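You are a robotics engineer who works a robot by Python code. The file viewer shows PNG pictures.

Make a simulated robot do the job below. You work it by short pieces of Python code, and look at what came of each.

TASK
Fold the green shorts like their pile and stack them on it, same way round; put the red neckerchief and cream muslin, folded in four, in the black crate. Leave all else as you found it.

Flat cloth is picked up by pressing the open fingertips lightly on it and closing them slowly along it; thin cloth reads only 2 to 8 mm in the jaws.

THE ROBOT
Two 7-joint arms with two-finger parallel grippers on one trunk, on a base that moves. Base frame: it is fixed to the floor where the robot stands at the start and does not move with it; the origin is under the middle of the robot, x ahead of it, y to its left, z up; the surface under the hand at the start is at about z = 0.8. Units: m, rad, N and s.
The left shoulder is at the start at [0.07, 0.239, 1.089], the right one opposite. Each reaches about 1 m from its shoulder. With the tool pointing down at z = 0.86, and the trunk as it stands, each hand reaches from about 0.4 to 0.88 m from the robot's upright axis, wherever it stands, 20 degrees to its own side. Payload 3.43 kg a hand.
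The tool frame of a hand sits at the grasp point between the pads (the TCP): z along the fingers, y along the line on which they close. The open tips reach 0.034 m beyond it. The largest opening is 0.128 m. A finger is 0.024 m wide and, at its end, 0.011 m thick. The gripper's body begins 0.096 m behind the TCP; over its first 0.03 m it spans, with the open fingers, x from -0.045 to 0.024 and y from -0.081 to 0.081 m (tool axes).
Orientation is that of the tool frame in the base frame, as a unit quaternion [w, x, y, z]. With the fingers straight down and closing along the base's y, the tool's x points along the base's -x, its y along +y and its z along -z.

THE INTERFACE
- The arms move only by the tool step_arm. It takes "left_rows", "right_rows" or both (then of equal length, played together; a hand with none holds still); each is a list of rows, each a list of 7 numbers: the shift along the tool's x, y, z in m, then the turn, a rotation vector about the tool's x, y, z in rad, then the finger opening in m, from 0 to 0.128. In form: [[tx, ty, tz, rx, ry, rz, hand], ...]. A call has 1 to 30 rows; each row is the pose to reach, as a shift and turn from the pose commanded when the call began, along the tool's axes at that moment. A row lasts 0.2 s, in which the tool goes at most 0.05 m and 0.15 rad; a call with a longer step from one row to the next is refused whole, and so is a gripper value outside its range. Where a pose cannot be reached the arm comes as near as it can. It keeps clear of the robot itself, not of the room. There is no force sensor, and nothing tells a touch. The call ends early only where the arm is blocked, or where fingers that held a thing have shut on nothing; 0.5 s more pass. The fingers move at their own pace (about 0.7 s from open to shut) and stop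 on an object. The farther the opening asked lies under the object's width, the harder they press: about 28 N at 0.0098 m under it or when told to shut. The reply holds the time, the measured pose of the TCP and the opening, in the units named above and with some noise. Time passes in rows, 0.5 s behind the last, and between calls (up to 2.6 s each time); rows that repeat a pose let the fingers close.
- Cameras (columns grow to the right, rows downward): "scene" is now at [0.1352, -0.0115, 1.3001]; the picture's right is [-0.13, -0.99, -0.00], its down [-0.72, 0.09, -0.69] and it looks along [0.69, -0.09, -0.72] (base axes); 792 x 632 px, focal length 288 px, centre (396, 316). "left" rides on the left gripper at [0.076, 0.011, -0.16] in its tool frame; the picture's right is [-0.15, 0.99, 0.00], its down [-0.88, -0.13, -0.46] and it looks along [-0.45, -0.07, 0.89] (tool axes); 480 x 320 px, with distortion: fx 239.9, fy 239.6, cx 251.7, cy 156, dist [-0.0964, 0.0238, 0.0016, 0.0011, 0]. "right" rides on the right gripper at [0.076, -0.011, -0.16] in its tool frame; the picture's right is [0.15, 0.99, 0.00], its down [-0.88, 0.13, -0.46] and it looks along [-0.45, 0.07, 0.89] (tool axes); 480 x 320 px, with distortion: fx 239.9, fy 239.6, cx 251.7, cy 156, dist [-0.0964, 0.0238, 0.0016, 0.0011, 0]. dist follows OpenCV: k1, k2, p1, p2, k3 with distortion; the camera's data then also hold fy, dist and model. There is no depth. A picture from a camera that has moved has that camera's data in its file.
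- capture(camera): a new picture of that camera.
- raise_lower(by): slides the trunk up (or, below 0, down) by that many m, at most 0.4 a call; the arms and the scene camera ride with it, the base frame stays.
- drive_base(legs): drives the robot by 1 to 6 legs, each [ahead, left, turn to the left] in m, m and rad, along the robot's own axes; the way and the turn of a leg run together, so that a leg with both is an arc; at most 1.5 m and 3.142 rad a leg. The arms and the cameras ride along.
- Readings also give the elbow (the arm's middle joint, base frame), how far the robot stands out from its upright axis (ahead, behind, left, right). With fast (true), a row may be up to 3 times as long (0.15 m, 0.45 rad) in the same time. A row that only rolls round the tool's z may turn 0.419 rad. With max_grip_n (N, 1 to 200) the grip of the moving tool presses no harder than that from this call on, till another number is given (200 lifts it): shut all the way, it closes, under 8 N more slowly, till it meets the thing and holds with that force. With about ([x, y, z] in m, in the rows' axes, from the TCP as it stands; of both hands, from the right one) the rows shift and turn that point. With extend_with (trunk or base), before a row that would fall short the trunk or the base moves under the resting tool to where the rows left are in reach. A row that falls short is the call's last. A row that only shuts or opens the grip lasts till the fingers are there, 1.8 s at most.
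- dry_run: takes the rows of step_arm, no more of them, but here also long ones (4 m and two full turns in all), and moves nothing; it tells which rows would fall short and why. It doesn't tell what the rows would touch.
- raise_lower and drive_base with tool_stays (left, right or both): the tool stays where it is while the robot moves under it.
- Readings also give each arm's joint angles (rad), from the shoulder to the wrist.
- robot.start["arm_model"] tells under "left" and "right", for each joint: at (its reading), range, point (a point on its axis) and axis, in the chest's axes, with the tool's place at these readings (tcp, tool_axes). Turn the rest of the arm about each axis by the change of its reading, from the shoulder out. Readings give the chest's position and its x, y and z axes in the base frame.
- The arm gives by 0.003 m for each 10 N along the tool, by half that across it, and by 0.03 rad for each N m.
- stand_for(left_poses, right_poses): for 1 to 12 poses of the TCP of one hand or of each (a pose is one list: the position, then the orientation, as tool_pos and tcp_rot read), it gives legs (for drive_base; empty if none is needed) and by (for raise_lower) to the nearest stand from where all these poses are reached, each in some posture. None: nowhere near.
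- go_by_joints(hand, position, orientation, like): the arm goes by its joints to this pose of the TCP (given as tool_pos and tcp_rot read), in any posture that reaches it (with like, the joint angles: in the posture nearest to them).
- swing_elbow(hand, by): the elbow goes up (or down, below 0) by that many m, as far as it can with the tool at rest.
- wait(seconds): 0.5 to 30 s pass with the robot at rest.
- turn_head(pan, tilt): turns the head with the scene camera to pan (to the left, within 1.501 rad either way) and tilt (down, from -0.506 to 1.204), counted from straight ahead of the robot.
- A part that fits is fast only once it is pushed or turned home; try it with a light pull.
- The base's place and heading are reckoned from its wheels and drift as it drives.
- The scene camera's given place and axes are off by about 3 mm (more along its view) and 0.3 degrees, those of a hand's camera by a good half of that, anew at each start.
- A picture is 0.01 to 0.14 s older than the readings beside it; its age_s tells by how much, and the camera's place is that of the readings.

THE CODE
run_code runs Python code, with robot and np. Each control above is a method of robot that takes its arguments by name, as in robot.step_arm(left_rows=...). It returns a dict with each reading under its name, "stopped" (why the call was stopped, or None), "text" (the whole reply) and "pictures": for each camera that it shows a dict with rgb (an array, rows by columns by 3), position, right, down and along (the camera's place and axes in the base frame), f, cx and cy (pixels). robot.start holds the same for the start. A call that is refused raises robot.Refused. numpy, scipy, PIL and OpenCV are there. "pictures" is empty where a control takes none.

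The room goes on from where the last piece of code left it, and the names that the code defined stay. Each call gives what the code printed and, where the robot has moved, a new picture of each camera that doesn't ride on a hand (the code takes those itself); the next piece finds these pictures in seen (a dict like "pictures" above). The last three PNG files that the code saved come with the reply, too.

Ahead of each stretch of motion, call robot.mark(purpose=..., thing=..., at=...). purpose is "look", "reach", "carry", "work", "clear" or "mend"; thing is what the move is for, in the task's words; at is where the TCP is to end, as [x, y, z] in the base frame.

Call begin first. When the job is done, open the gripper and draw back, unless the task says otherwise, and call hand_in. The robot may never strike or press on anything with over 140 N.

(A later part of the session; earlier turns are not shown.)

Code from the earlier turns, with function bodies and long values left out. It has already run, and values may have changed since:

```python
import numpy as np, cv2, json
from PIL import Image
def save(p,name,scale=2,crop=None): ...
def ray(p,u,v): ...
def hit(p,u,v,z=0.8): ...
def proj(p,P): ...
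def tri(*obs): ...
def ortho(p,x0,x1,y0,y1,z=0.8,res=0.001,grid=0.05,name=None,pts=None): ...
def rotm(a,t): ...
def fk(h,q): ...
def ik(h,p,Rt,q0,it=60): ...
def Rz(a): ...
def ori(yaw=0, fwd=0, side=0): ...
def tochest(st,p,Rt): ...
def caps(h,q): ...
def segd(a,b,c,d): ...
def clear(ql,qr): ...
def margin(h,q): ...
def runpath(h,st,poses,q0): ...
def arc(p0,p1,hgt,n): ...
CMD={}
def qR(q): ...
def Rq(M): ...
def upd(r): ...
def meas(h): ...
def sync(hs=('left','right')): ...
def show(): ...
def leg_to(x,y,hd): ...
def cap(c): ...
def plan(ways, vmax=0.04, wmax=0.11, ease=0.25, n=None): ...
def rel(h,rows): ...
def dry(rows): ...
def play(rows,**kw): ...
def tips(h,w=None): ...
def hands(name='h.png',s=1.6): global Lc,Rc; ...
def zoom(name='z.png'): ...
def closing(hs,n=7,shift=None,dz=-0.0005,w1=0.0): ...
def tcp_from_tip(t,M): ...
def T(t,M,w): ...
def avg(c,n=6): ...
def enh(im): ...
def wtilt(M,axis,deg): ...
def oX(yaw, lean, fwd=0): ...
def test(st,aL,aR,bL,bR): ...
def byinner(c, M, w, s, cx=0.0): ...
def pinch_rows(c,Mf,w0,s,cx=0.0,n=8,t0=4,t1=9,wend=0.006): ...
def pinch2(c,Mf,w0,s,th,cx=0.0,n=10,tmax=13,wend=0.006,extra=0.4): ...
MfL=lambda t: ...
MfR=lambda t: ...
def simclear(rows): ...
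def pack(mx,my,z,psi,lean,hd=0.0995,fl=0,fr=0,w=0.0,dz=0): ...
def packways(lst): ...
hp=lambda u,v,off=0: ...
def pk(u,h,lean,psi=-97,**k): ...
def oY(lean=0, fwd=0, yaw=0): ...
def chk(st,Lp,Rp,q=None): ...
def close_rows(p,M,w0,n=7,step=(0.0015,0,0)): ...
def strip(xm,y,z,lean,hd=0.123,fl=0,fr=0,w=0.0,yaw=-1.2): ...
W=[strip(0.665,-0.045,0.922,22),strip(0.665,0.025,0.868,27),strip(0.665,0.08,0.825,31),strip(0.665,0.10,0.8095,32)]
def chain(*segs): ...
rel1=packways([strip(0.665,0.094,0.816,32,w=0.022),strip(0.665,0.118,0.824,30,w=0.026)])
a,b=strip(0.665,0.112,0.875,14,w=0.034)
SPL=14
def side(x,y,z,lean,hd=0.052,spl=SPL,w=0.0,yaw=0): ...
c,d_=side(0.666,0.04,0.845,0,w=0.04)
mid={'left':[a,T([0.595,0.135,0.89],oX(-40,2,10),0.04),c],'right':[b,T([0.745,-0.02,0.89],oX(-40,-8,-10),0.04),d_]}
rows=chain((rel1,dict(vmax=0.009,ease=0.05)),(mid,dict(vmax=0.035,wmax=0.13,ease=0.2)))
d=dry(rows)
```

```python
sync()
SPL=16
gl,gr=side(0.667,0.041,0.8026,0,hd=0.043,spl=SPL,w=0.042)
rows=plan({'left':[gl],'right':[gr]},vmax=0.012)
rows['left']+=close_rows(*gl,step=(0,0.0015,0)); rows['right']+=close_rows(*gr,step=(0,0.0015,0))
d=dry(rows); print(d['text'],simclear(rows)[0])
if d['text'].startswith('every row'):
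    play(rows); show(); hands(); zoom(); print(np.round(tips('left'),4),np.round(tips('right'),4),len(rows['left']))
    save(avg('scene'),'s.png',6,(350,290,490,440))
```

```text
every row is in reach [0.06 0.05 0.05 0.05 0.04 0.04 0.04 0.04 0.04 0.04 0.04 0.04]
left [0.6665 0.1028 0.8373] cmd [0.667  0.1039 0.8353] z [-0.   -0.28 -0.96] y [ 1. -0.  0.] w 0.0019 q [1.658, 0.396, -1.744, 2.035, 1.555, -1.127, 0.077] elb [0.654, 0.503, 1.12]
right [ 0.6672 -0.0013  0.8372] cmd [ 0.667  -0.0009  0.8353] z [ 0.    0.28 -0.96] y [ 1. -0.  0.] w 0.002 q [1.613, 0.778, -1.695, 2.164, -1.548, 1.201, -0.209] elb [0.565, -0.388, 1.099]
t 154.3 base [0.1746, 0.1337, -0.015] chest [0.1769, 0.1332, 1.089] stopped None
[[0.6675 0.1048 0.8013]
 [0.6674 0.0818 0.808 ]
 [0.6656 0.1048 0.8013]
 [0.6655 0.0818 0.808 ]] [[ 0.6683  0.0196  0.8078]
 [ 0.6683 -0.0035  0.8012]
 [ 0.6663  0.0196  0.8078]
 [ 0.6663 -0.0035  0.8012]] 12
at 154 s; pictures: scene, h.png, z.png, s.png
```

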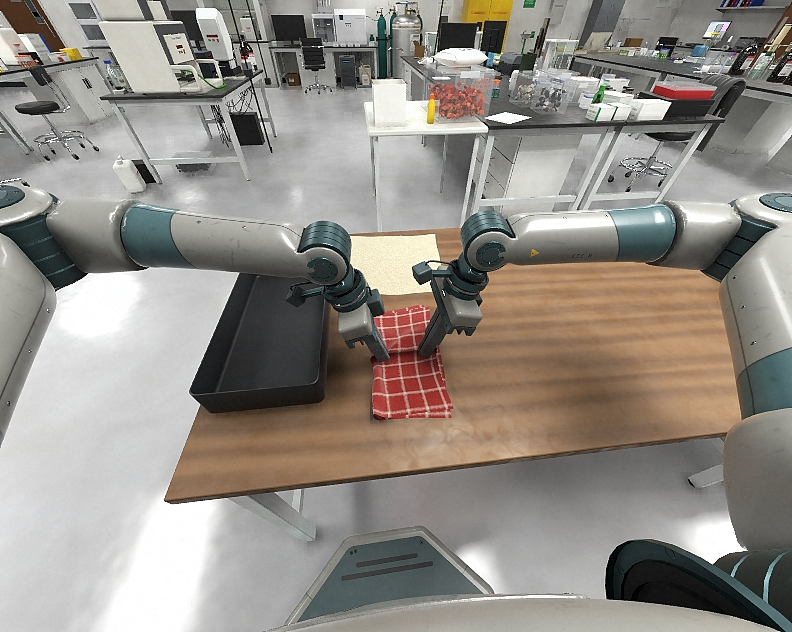

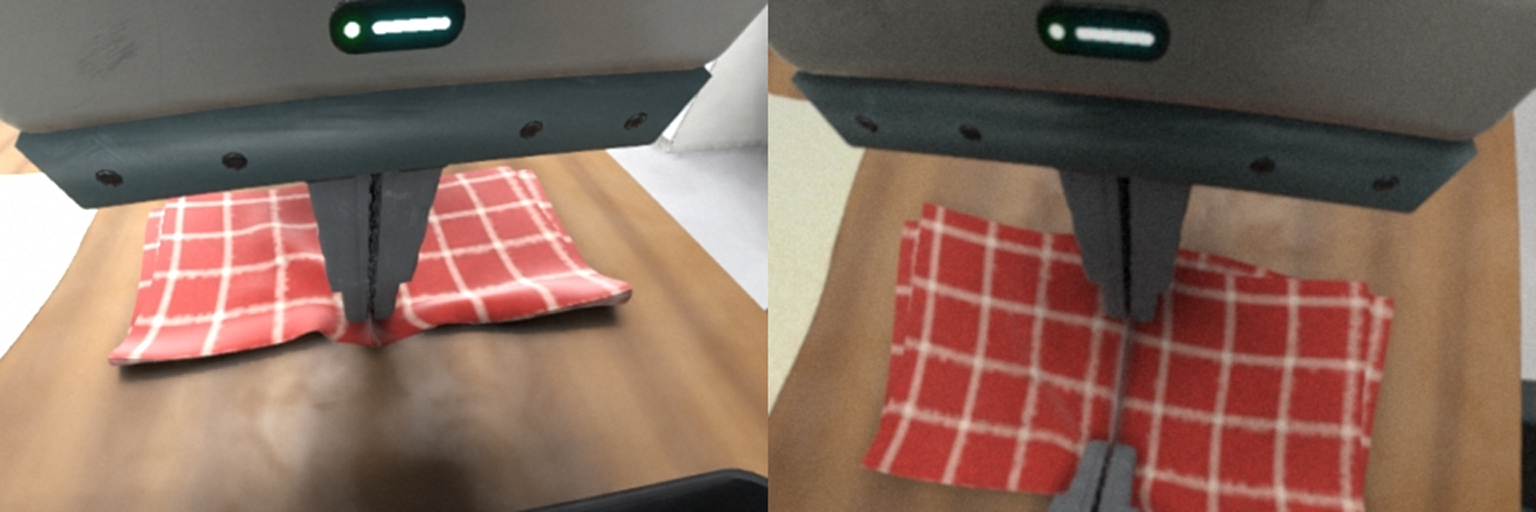

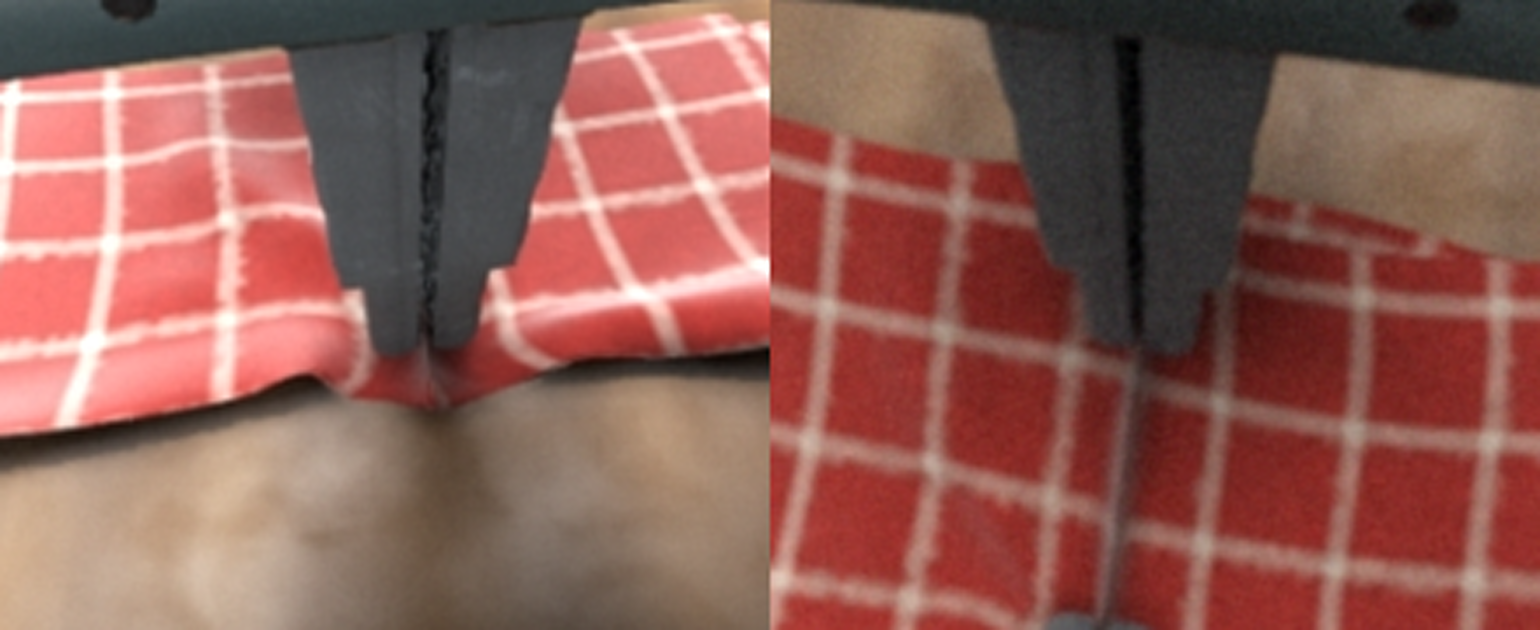

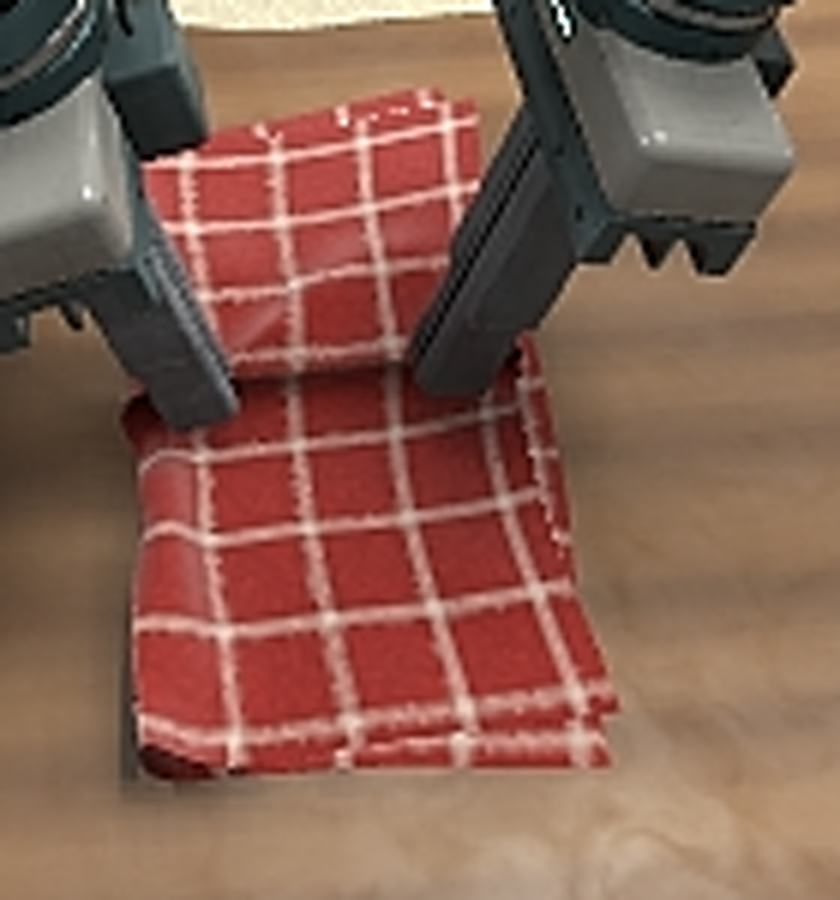

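```python
sync()
W=[side(0.667,0.056,0.865,0,hd=0.0425,spl=SPL)]
rows=plan(packways(W),vmax=0.018,ease=0.3)
robot.mark(purpose='carry',thing='red neckerchief',at=[0.78,0.36,0.845])
play(rows); show(); hands(); zoom()
save(avg('scene'),'s.png',6,(350,290,490,440))
```

```text
left [0.6671 0.1089 0.8963] cmd [0.667  0.1079 0.8977] z [ 0.   -0.27 -0.96] y [ 1.    0.01 -0.  ] w 0.0019 q [1.744, 0.412, -1.674, 2.039, 1.676, -1.197, 0.066] elb [0.648, 0.51, 1.156]
right [0.6674 0.0049 0.8959] cmd [0.667  0.0041 0.8977] z [-0.01  0.28 -0.96] y [ 1.    0.   -0.01] w 0.002 q [1.71, 0.766, -1.641, 2.154, -1.412, 1.262, -0.209] elb [0.565, -0.383, 1.133]
t 155.9 base [0.1745, 0.1337, -0.015] chest [0.1776, 0.1335, 1.0887] stopped None
at 156 s; pictures: scene, h.png, z.png, s.png
```

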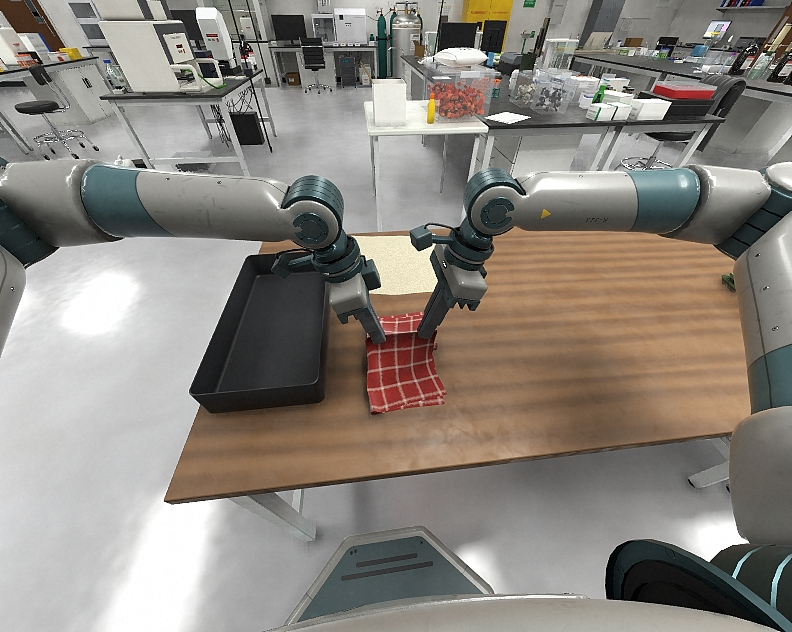

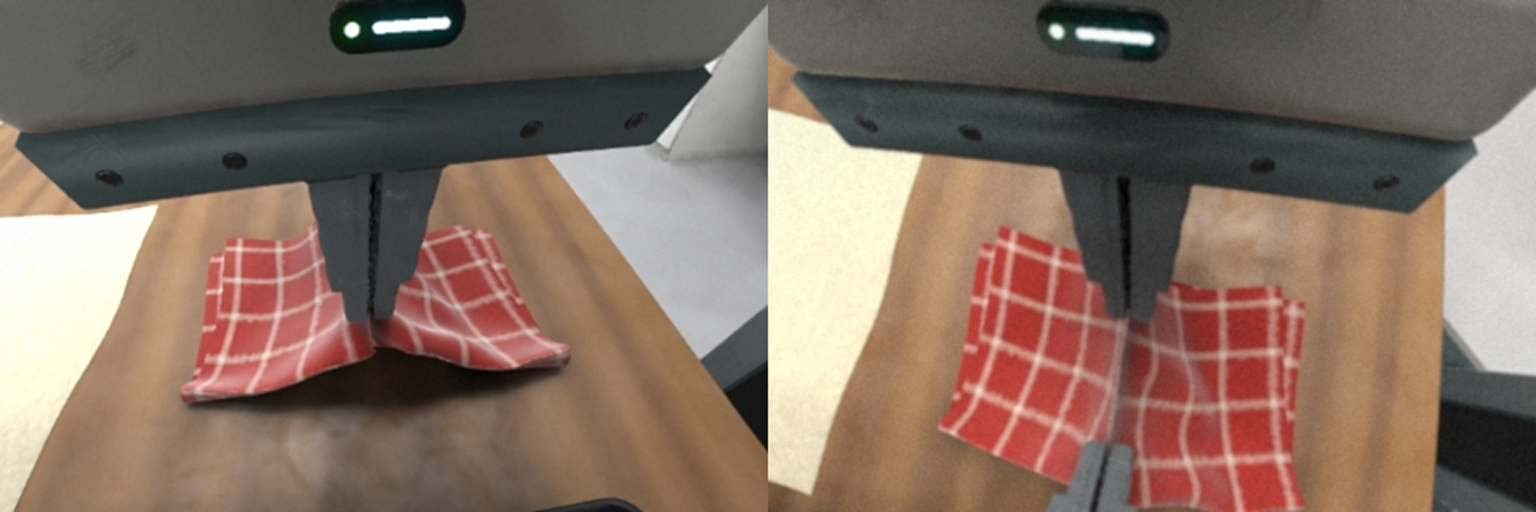

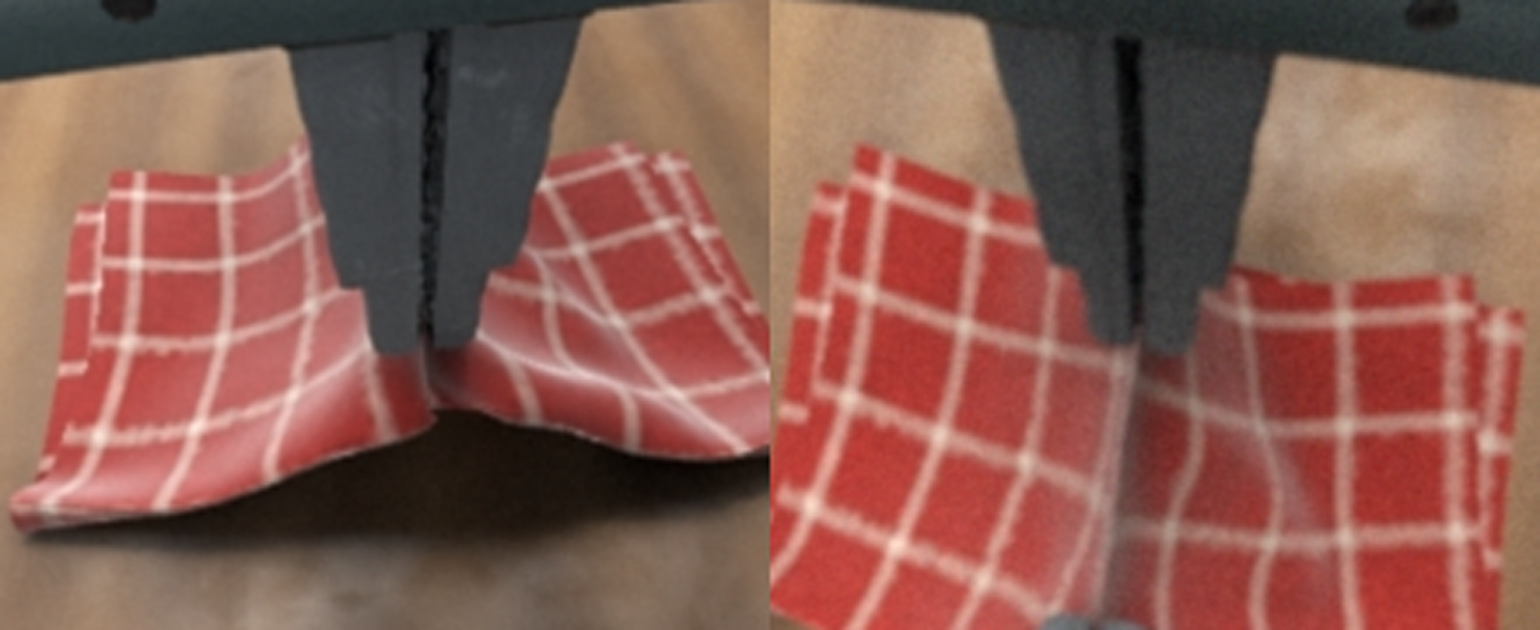

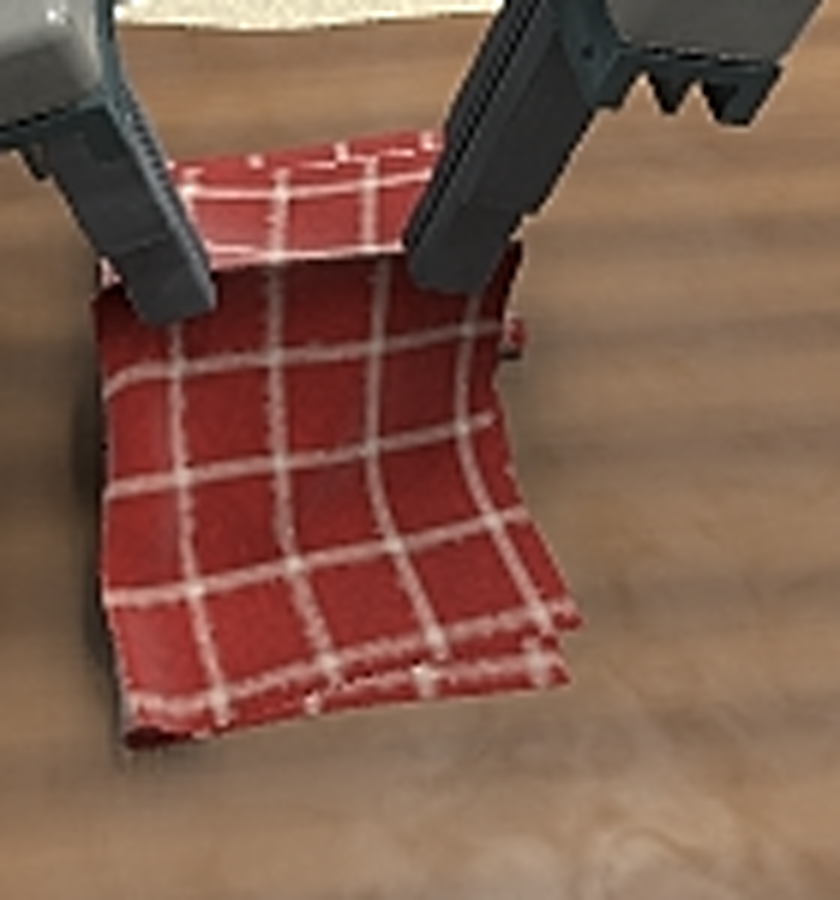

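```python
sync()
W=[side(0.66,0.075,0.985,0,hd=0.0425,spl=SPL)]
rows=plan(packways(W),vmax=0.022,ease=0.3)
play(rows); show(); hands(); zoom()
save(avg('scene'),'s.png',7,(330,260,470,400))
```

```text
left [0.6596 0.1274 1.0177] cmd [0.66   0.1269 1.0177] z [-0.   -0.28 -0.96] y [ 1. -0.  0.] w 0.0019 q [1.915, 0.461, -1.543, 2.004, 1.925, -1.321, -0.007] elb [0.622, 0.53, 1.224]
right [0.6594 0.0241 1.0173] cmd [0.66   0.0231 1.0177] z [ 0.    0.27 -0.96] y [ 1. -0.  0.] w 0.002 q [1.897, 0.703, -1.52, 2.087, -1.18, 1.403, -0.176] elb [0.566, -0.362, 1.202]
t 158.1 base [0.1745, 0.1337, -0.015] chest [0.1774, 0.1336, 1.0883] stopped None
at 159 s; pictures: scene, h.png, z.png, s.png
```

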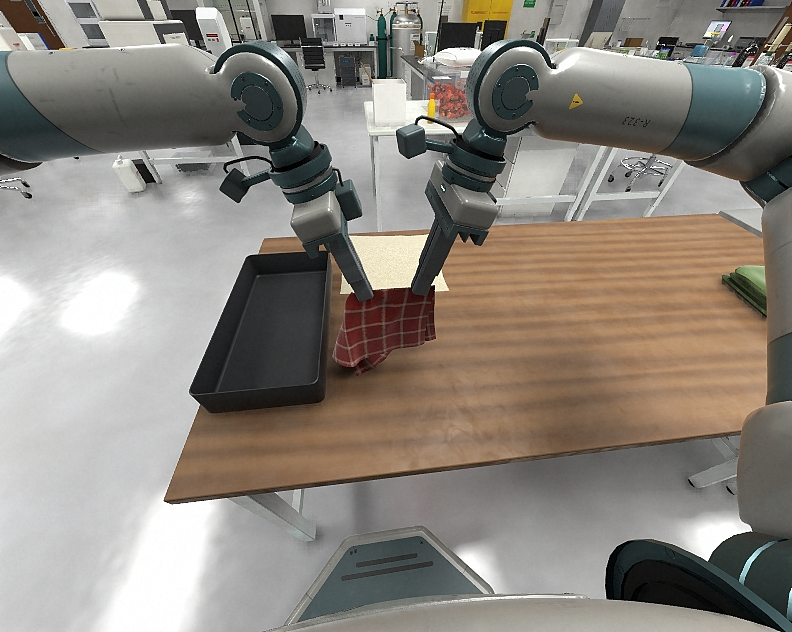

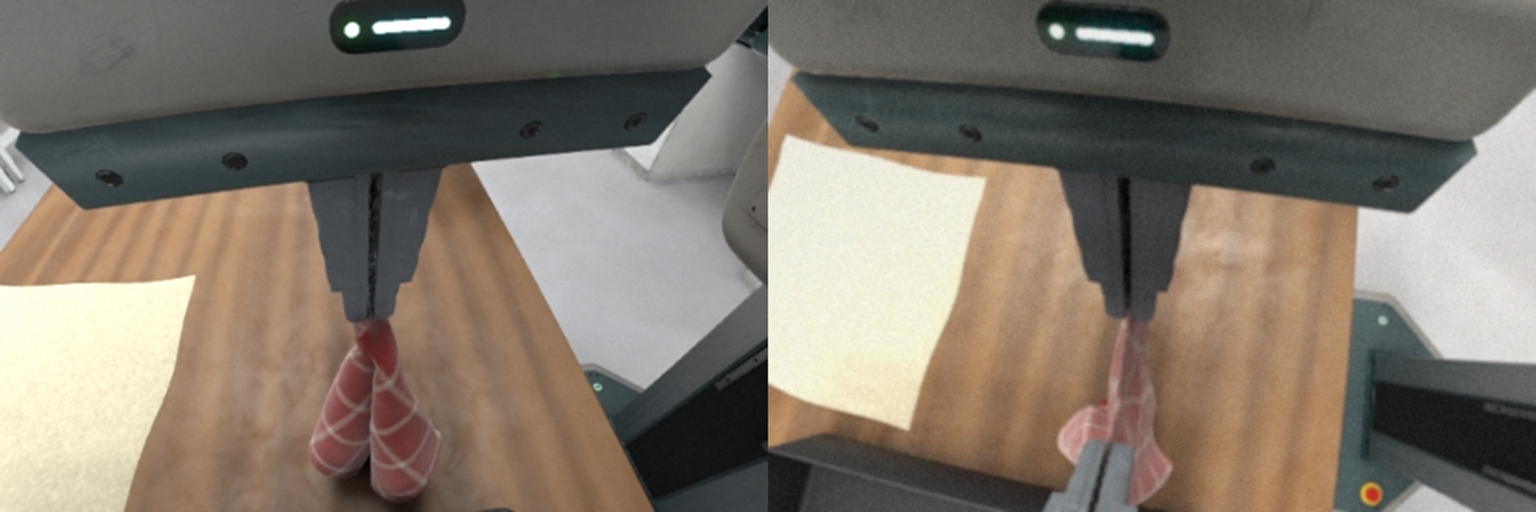

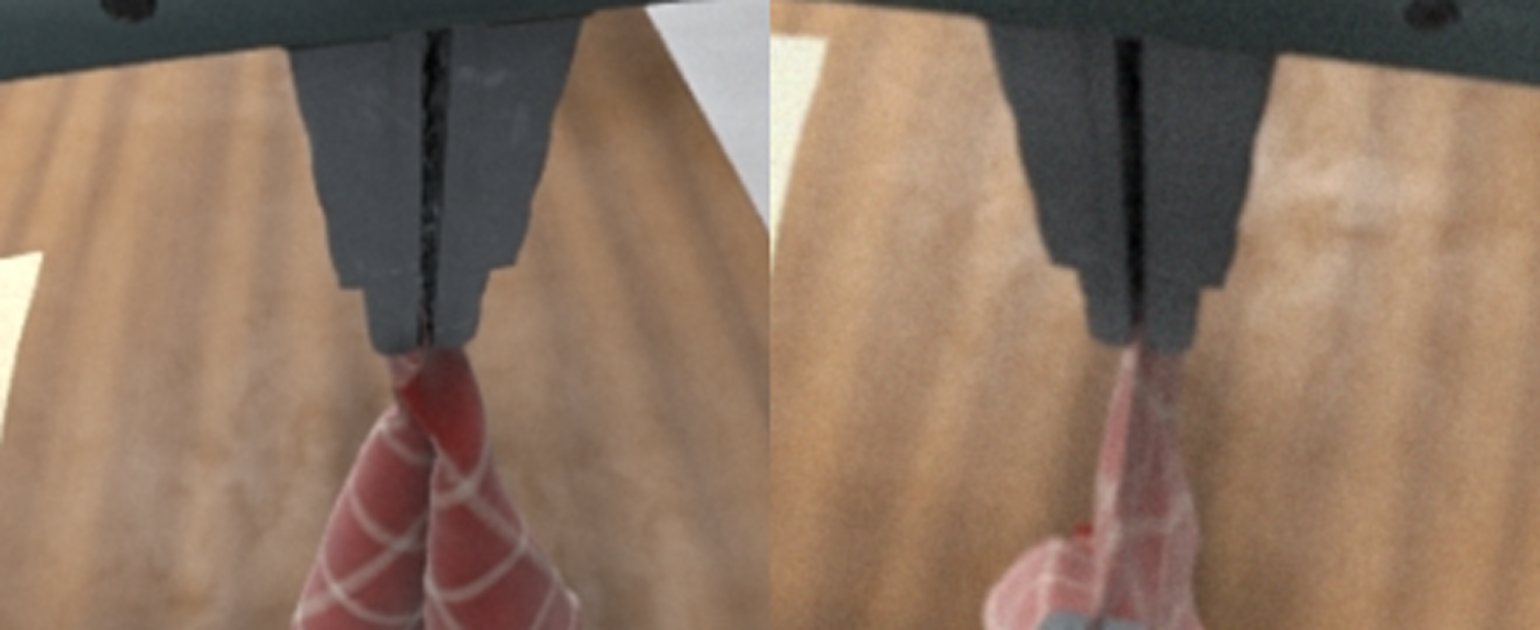

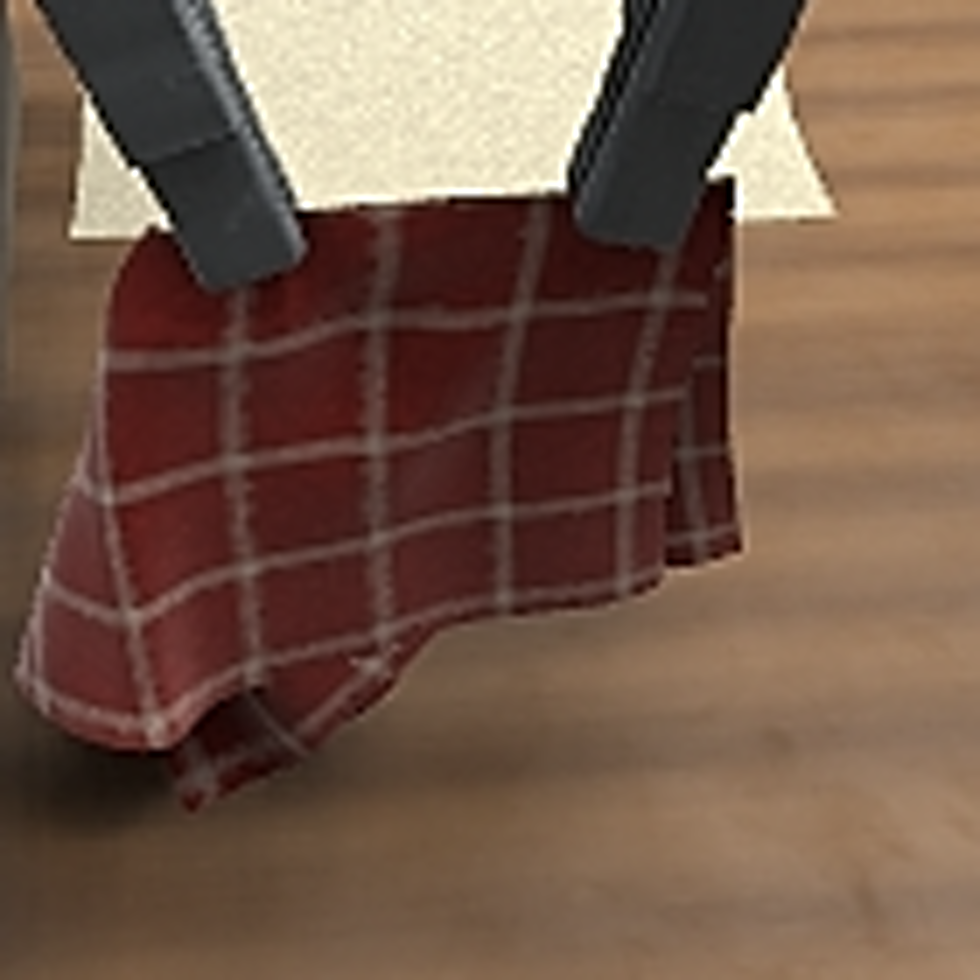

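```python
sync()
Lw=[T([0.66,0.135,1.0],oX(0,0,16),0.03),T([0.66,0.19,1.0],oX(0,0,18),0.04)]
Rw=[T([0.66,0.02,1.01],oX(0,0,-14),0),T([0.66,-0.075,1.15],oX(0,0,4),0)]
rows=plan({'left':Lw,'right':Rw},vmax=0.022,ease=0.3)
d=dry(rows); print(d['text'],simclear(rows)[0],[round(float(r[2]),3) for r in rows['left']])
if d['text'].startswith('every row'):
    robot.mark(purpose='mend',thing='red neckerchief',at=list(map(float,Rw[-1][0])))
    play(rows); show(); hands()
    save(avg('scene'),'s.png',5,(380,170,580,400))
```

```text
every row is in reach [0.05 0.06 0.07 0.09 0.11 0.13 0.14 0.15 0.17 0.18 0.19 0.19 0.2 ] [0.005, 0.015, 0.03, 0.031, 0.032, 0.034, 0.035, 0.036, 0.037, 0.038, 0.039, 0.04, 0.04]
left [0.6595 0.2003 1.0325] cmd [0.66   0.2005 1.0323] z [ 0.   -0.3  -0.95] y [1. 0. 0.] w 0.041 q [1.92, 0.646, -1.515, 2.068, 1.976, -1.361, -0.113] elb [0.588, 0.601, 1.215]
right [ 0.6605 -0.0734  1.1839] cmd [ 0.66   -0.0726  1.1839] z [ 0.   -0.06 -1.  ] y [1. 0. 0.] w 0.002 q [2.328, 0.658, -1.689, 1.792, -0.939, 1.834, -0.421] elb [0.501, -0.345, 1.333]
t 162.0 base [0.1746, 0.1337, -0.015] chest [0.177, 0.134, 1.0889] stopped None
at 165 s; pictures: scene, h.png, s.png
```

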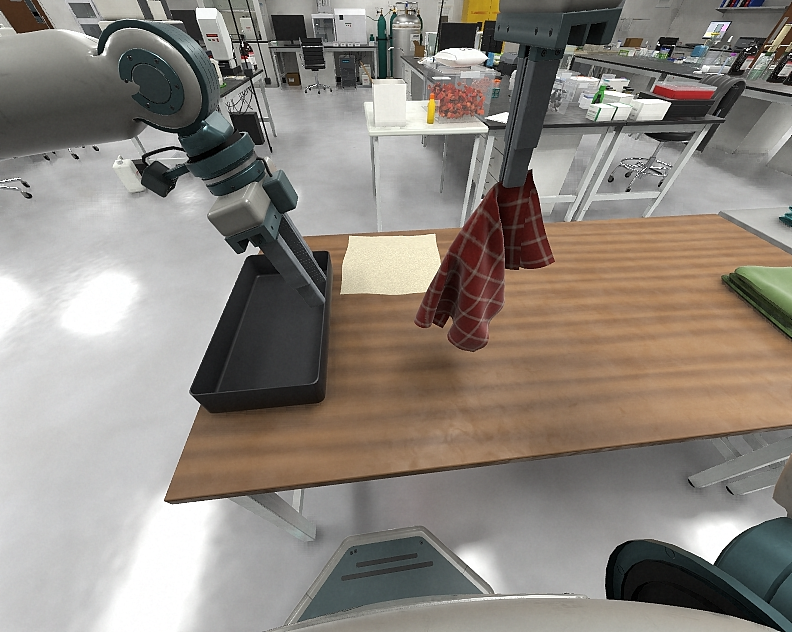

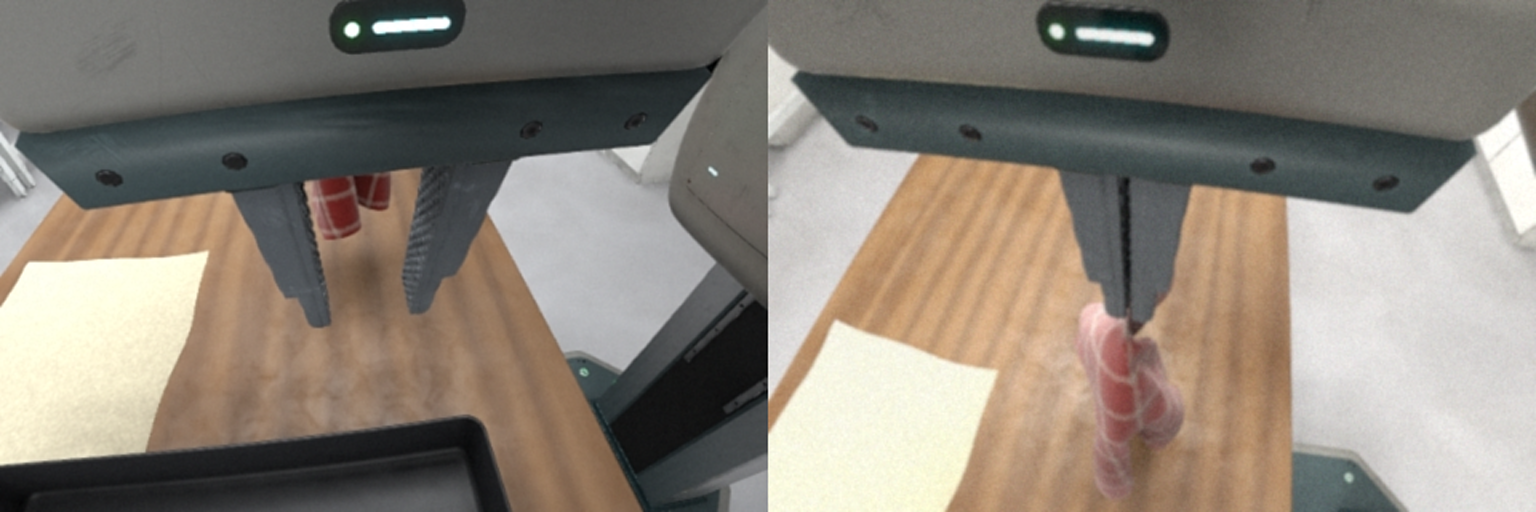

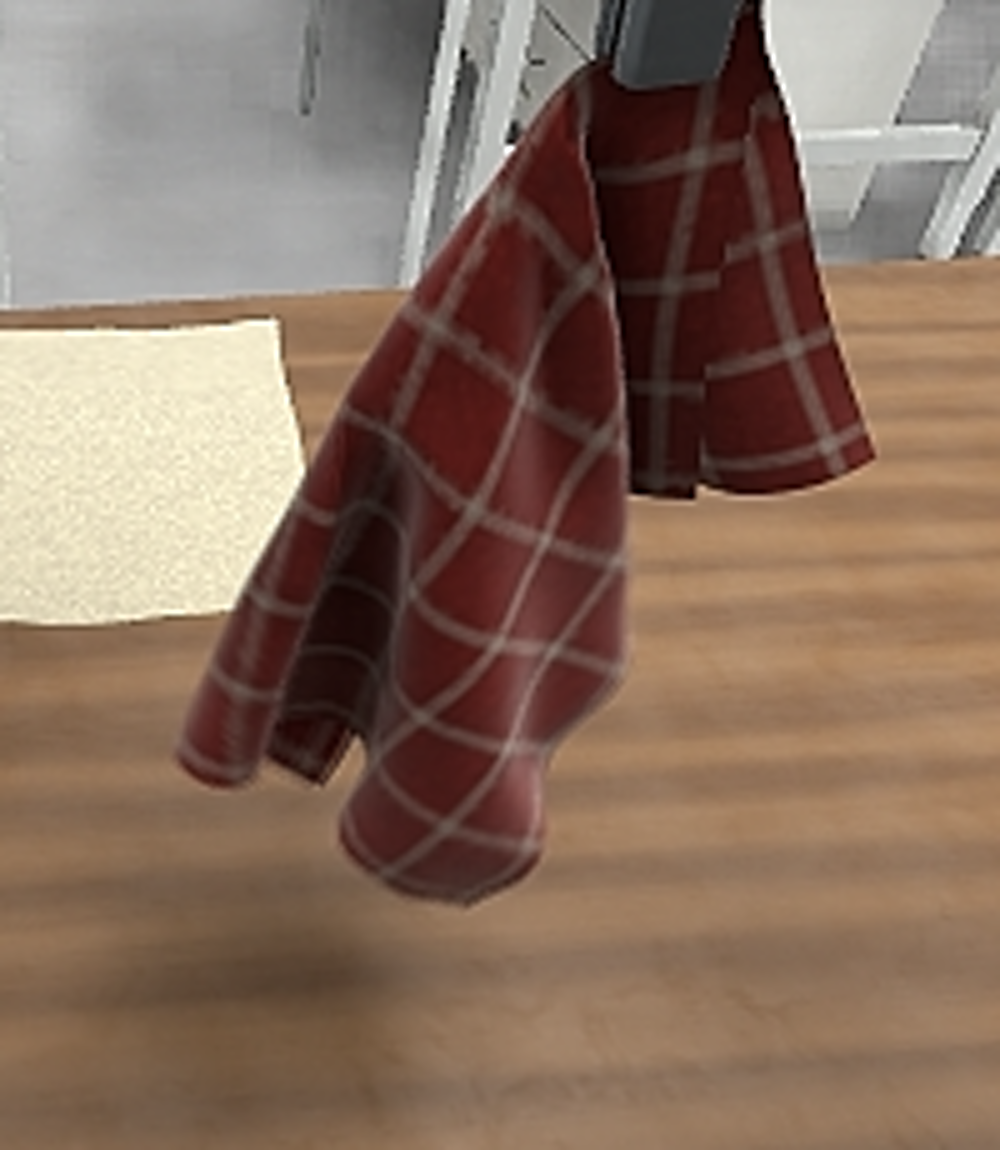

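```python
Sa=avg('scene');La=avg('left');Ra=avg('right')
save(enh(Sa['rgb'][260:360,400:500].copy()),'s.png',9)
save(enh(Ra['rgb'][0:150,200:320][::-1,::-1].copy()),'r.png',6)
save(enh(La['rgb'][150:230,220:310][::-1,::-1].copy()),'l.png',8)
print(tri((Sa,423,327.5),(La,*hp(340,238)),(Ra,*hp(1113,497,768))))
```

```text
(array([0.66317416, 0.02274727, 0.89294398]), [0.0051, 0.0051, 0.0046])
at 165 s; pictures: s.png, r.png, l.png
```

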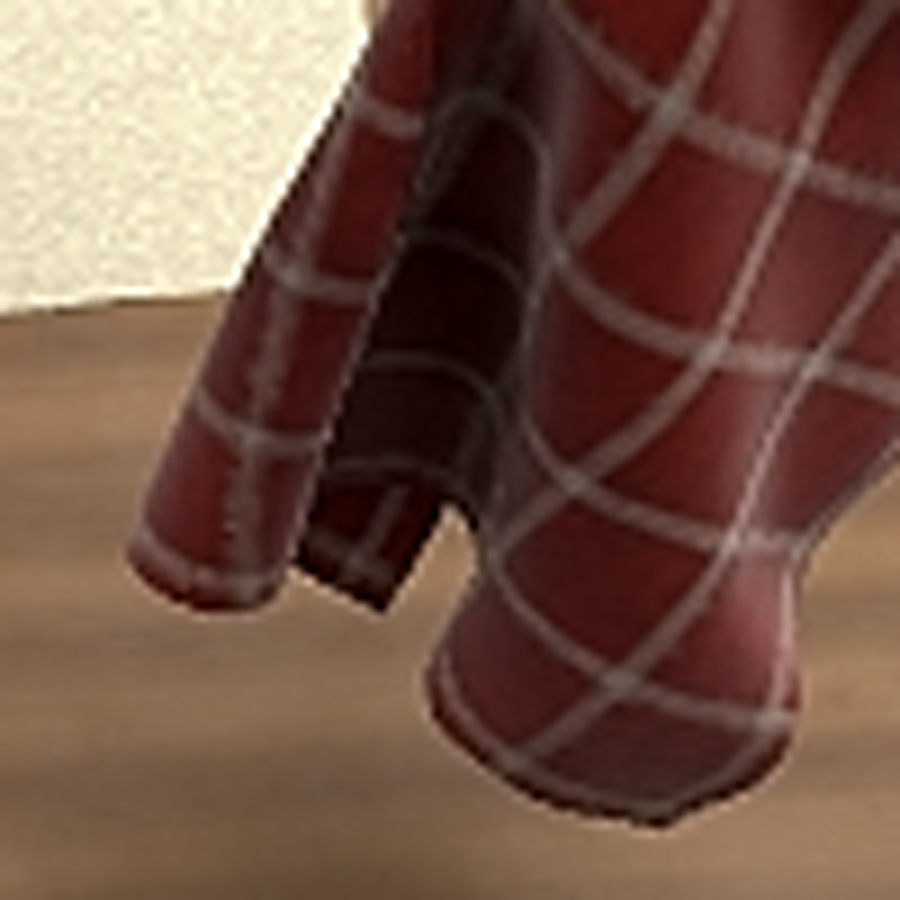

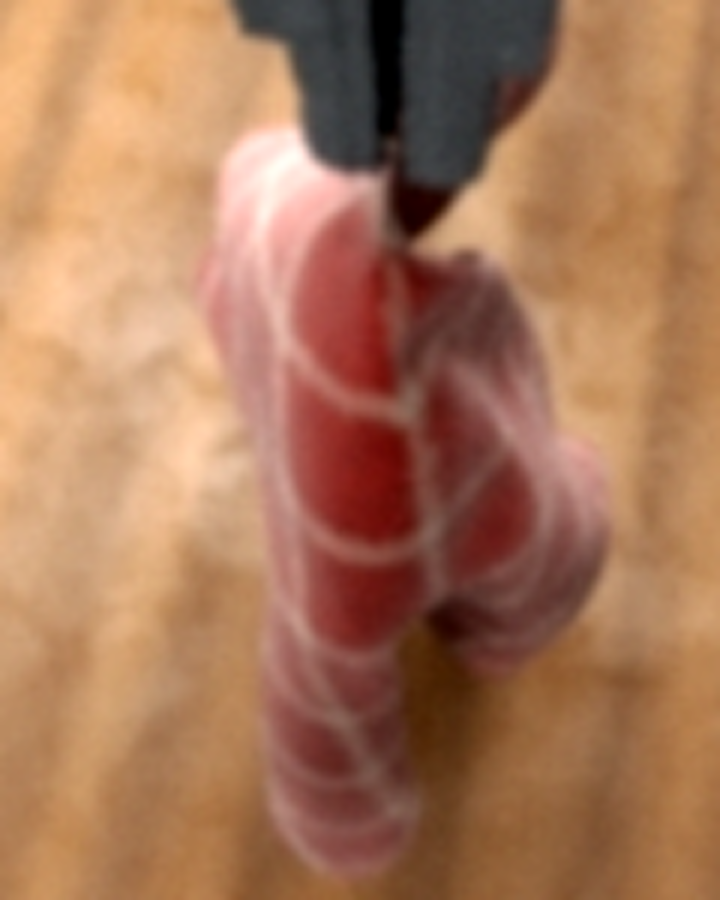

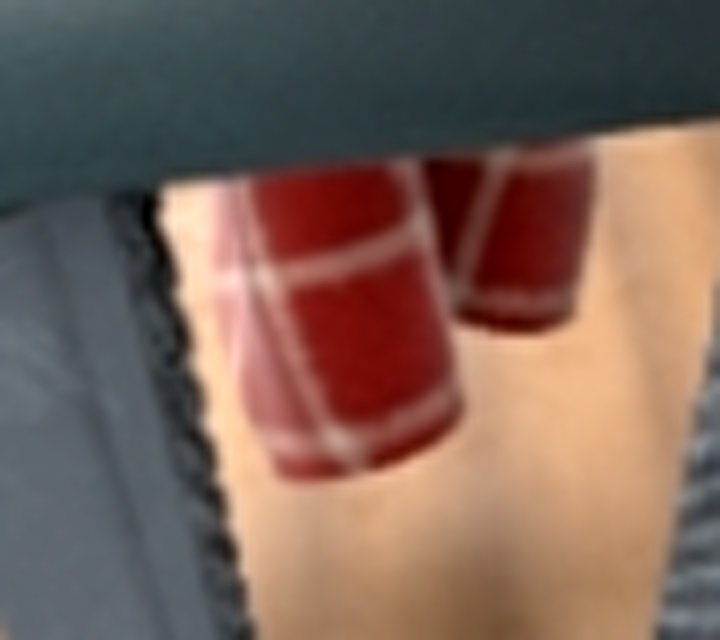

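```python
sync()
Rw=[T([0.668,-0.095,1.075],oX(0,0,0),0),T([0.728,-0.205,0.94],oX(12,0,-10),0),T([0.795,-0.325,0.835],oX(28,0,-16),0)]
Lw=[T([0.66,0.165,0.995],oX(5,0,14),0.036),T([0.655,0.09,0.96],oX(16,0,8),0.034),T([0.655,0.0,0.92],oX(26,0,4),0.032)]
rows=plan({'left':Lw,'right':Rw},vmax=0.024,ease=0.25)
d=dry(rows); print(d['text'],simclear(rows)[0])
if d['text'].startswith('every row'):
    robot.mark(purpose='mend',thing='red neckerchief',at=list(map(float,Rw[-1][0])))
    play(rows); show(); hands()
    Sa=avg('scene'); La=avg('left')
    a1=ortho(Sa,0.53,0.88,-0.38,0.04,res=0.0006,z=0.805,grid=0.02)
    a2=ortho(La,0.53,0.88,-0.38,0.04,res=0.0006,z=0.805,grid=0.02)
    Image.fromarray(np.hstack([a1,a2])).save('o2.png')
    save(Sa,'s.png',6,(420,260,620,420))
```

```text
every row is in reach [0.19 0.19 0.19 0.18 0.18 0.17 0.17 0.17 0.18 0.18 0.19 0.2  0.21 0.21
 0.22 0.23 0.23 0.24 0.25 0.26 0.26 0.25 0.25 0.24 0.24]
left [0.6549 0.0014 0.9535] cmd [0.654  0.0021 0.9539] z [ 0.03 -0.07 -1.  ] y [ 0.9   0.44 -0.  ] w 0.032 q [1.936, 0.044, -1.702, 1.765, 1.869, -1.333, 0.567] elb [0.648, 0.354, 1.239]
right [ 0.7999 -0.3345  0.8665] cmd [ 0.7994 -0.3333  0.8677] z [-0.13  0.25 -0.96] y [ 0.88  0.47 -0.  ] w 0.0019 q [1.709, 0.995, -1.784, 1.297, -1.199, 1.557, -1.796] elb [0.495, -0.451, 1.118]
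t 170.9 base [0.1746, 0.1337, -0.015] chest [0.1777, 0.1317, 1.0892] stopped None
at 171 s; pictures: scene, h.png, o2.png, s.png
```

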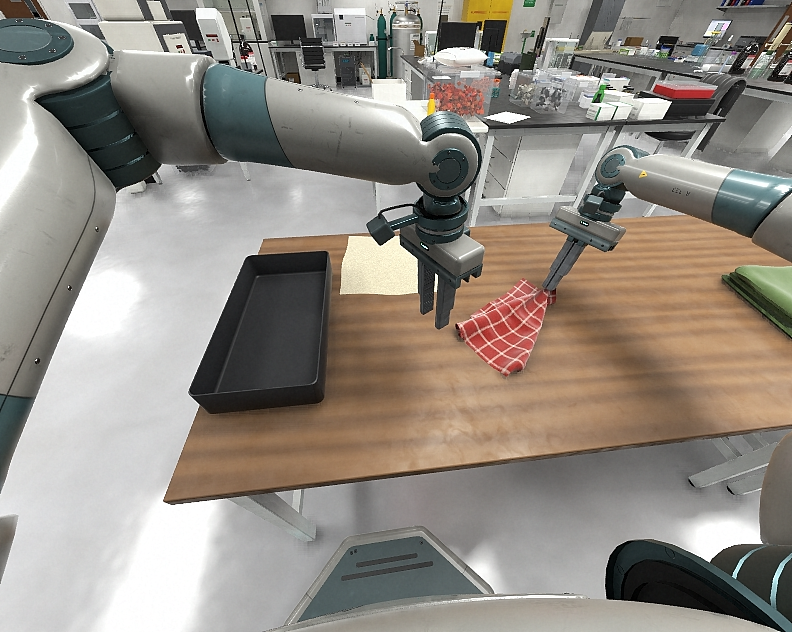

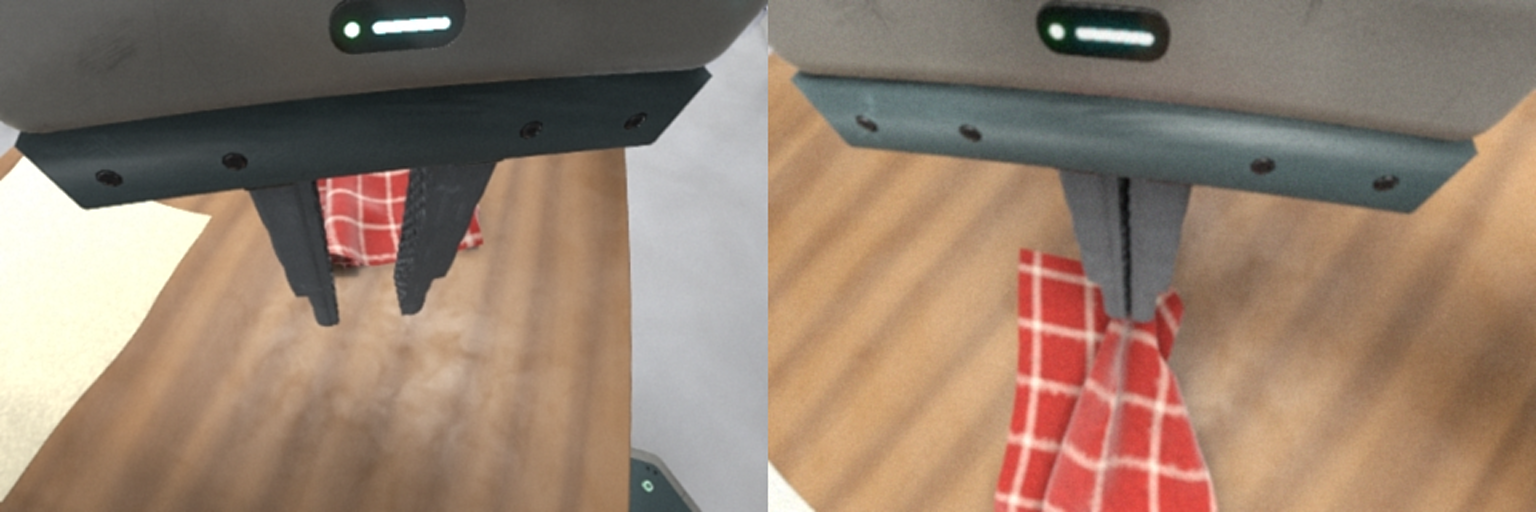

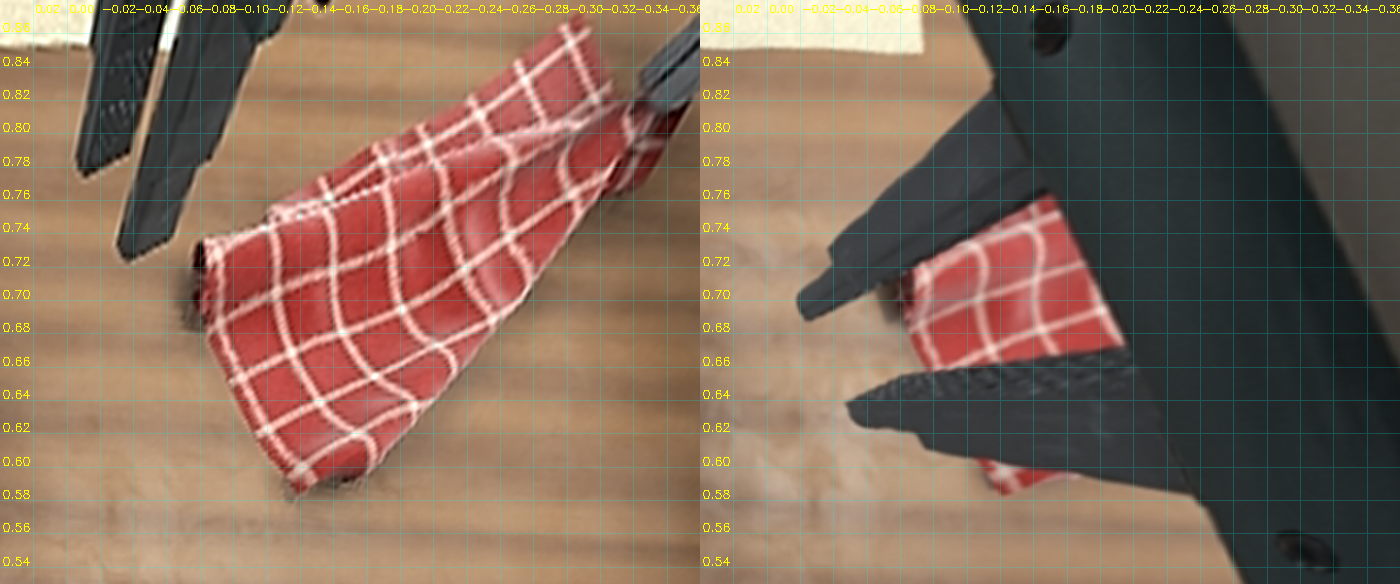

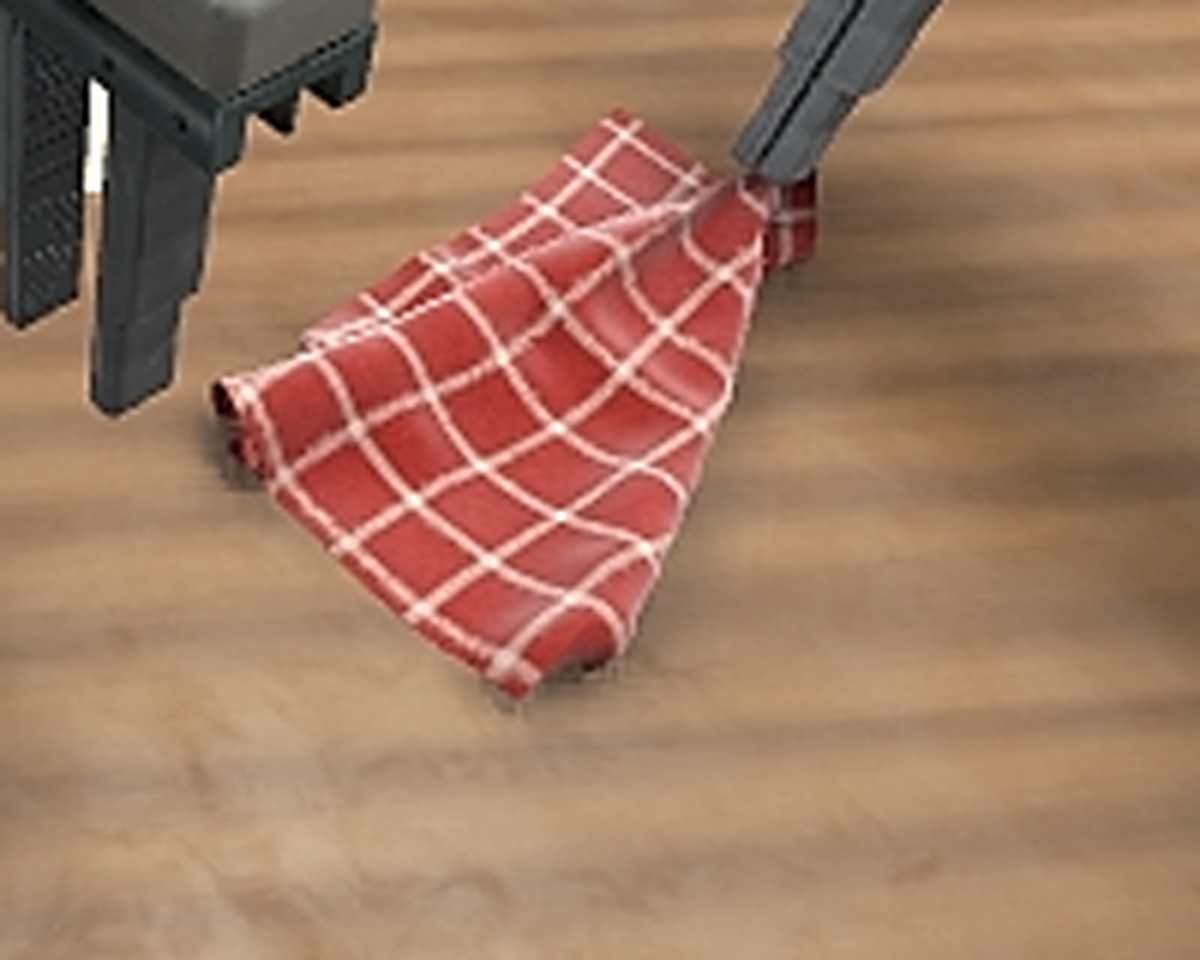

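```python
Ra=avg('right')
save(enh(Sa['rgb'][272:352,485:565].copy()),'s.png',12)
save(enh(Ra['rgb'][0:180,190:350][::-1,::-1].copy()),'r.png',5)
# crossings of the middle stripe as seen by the right camera, projected as rays into the scene picture
im=cv2.resize(Sa['rgb'][260:390,440:580],None,fx=8,fy=8,interpolation=cv2.INTER_CUBIC)
for u,v in[(1117,405),(1110,462),(1103,505)]:
    o,dd=ray(Ra,*hp(u,v,768))
    for z in(0.805,0.815,0.825):
        q=proj(Sa,o+dd*(z-o[2])/dd[2]); cv2.circle(im,(int((q[0]-440+.5)*8),int((q[1]-260+.5)*8)),4,(0,255,255),1)
Image.fromarray(im).save('o.png')
```

```text
at 171 s; pictures: s.png, r.png, o.png
```

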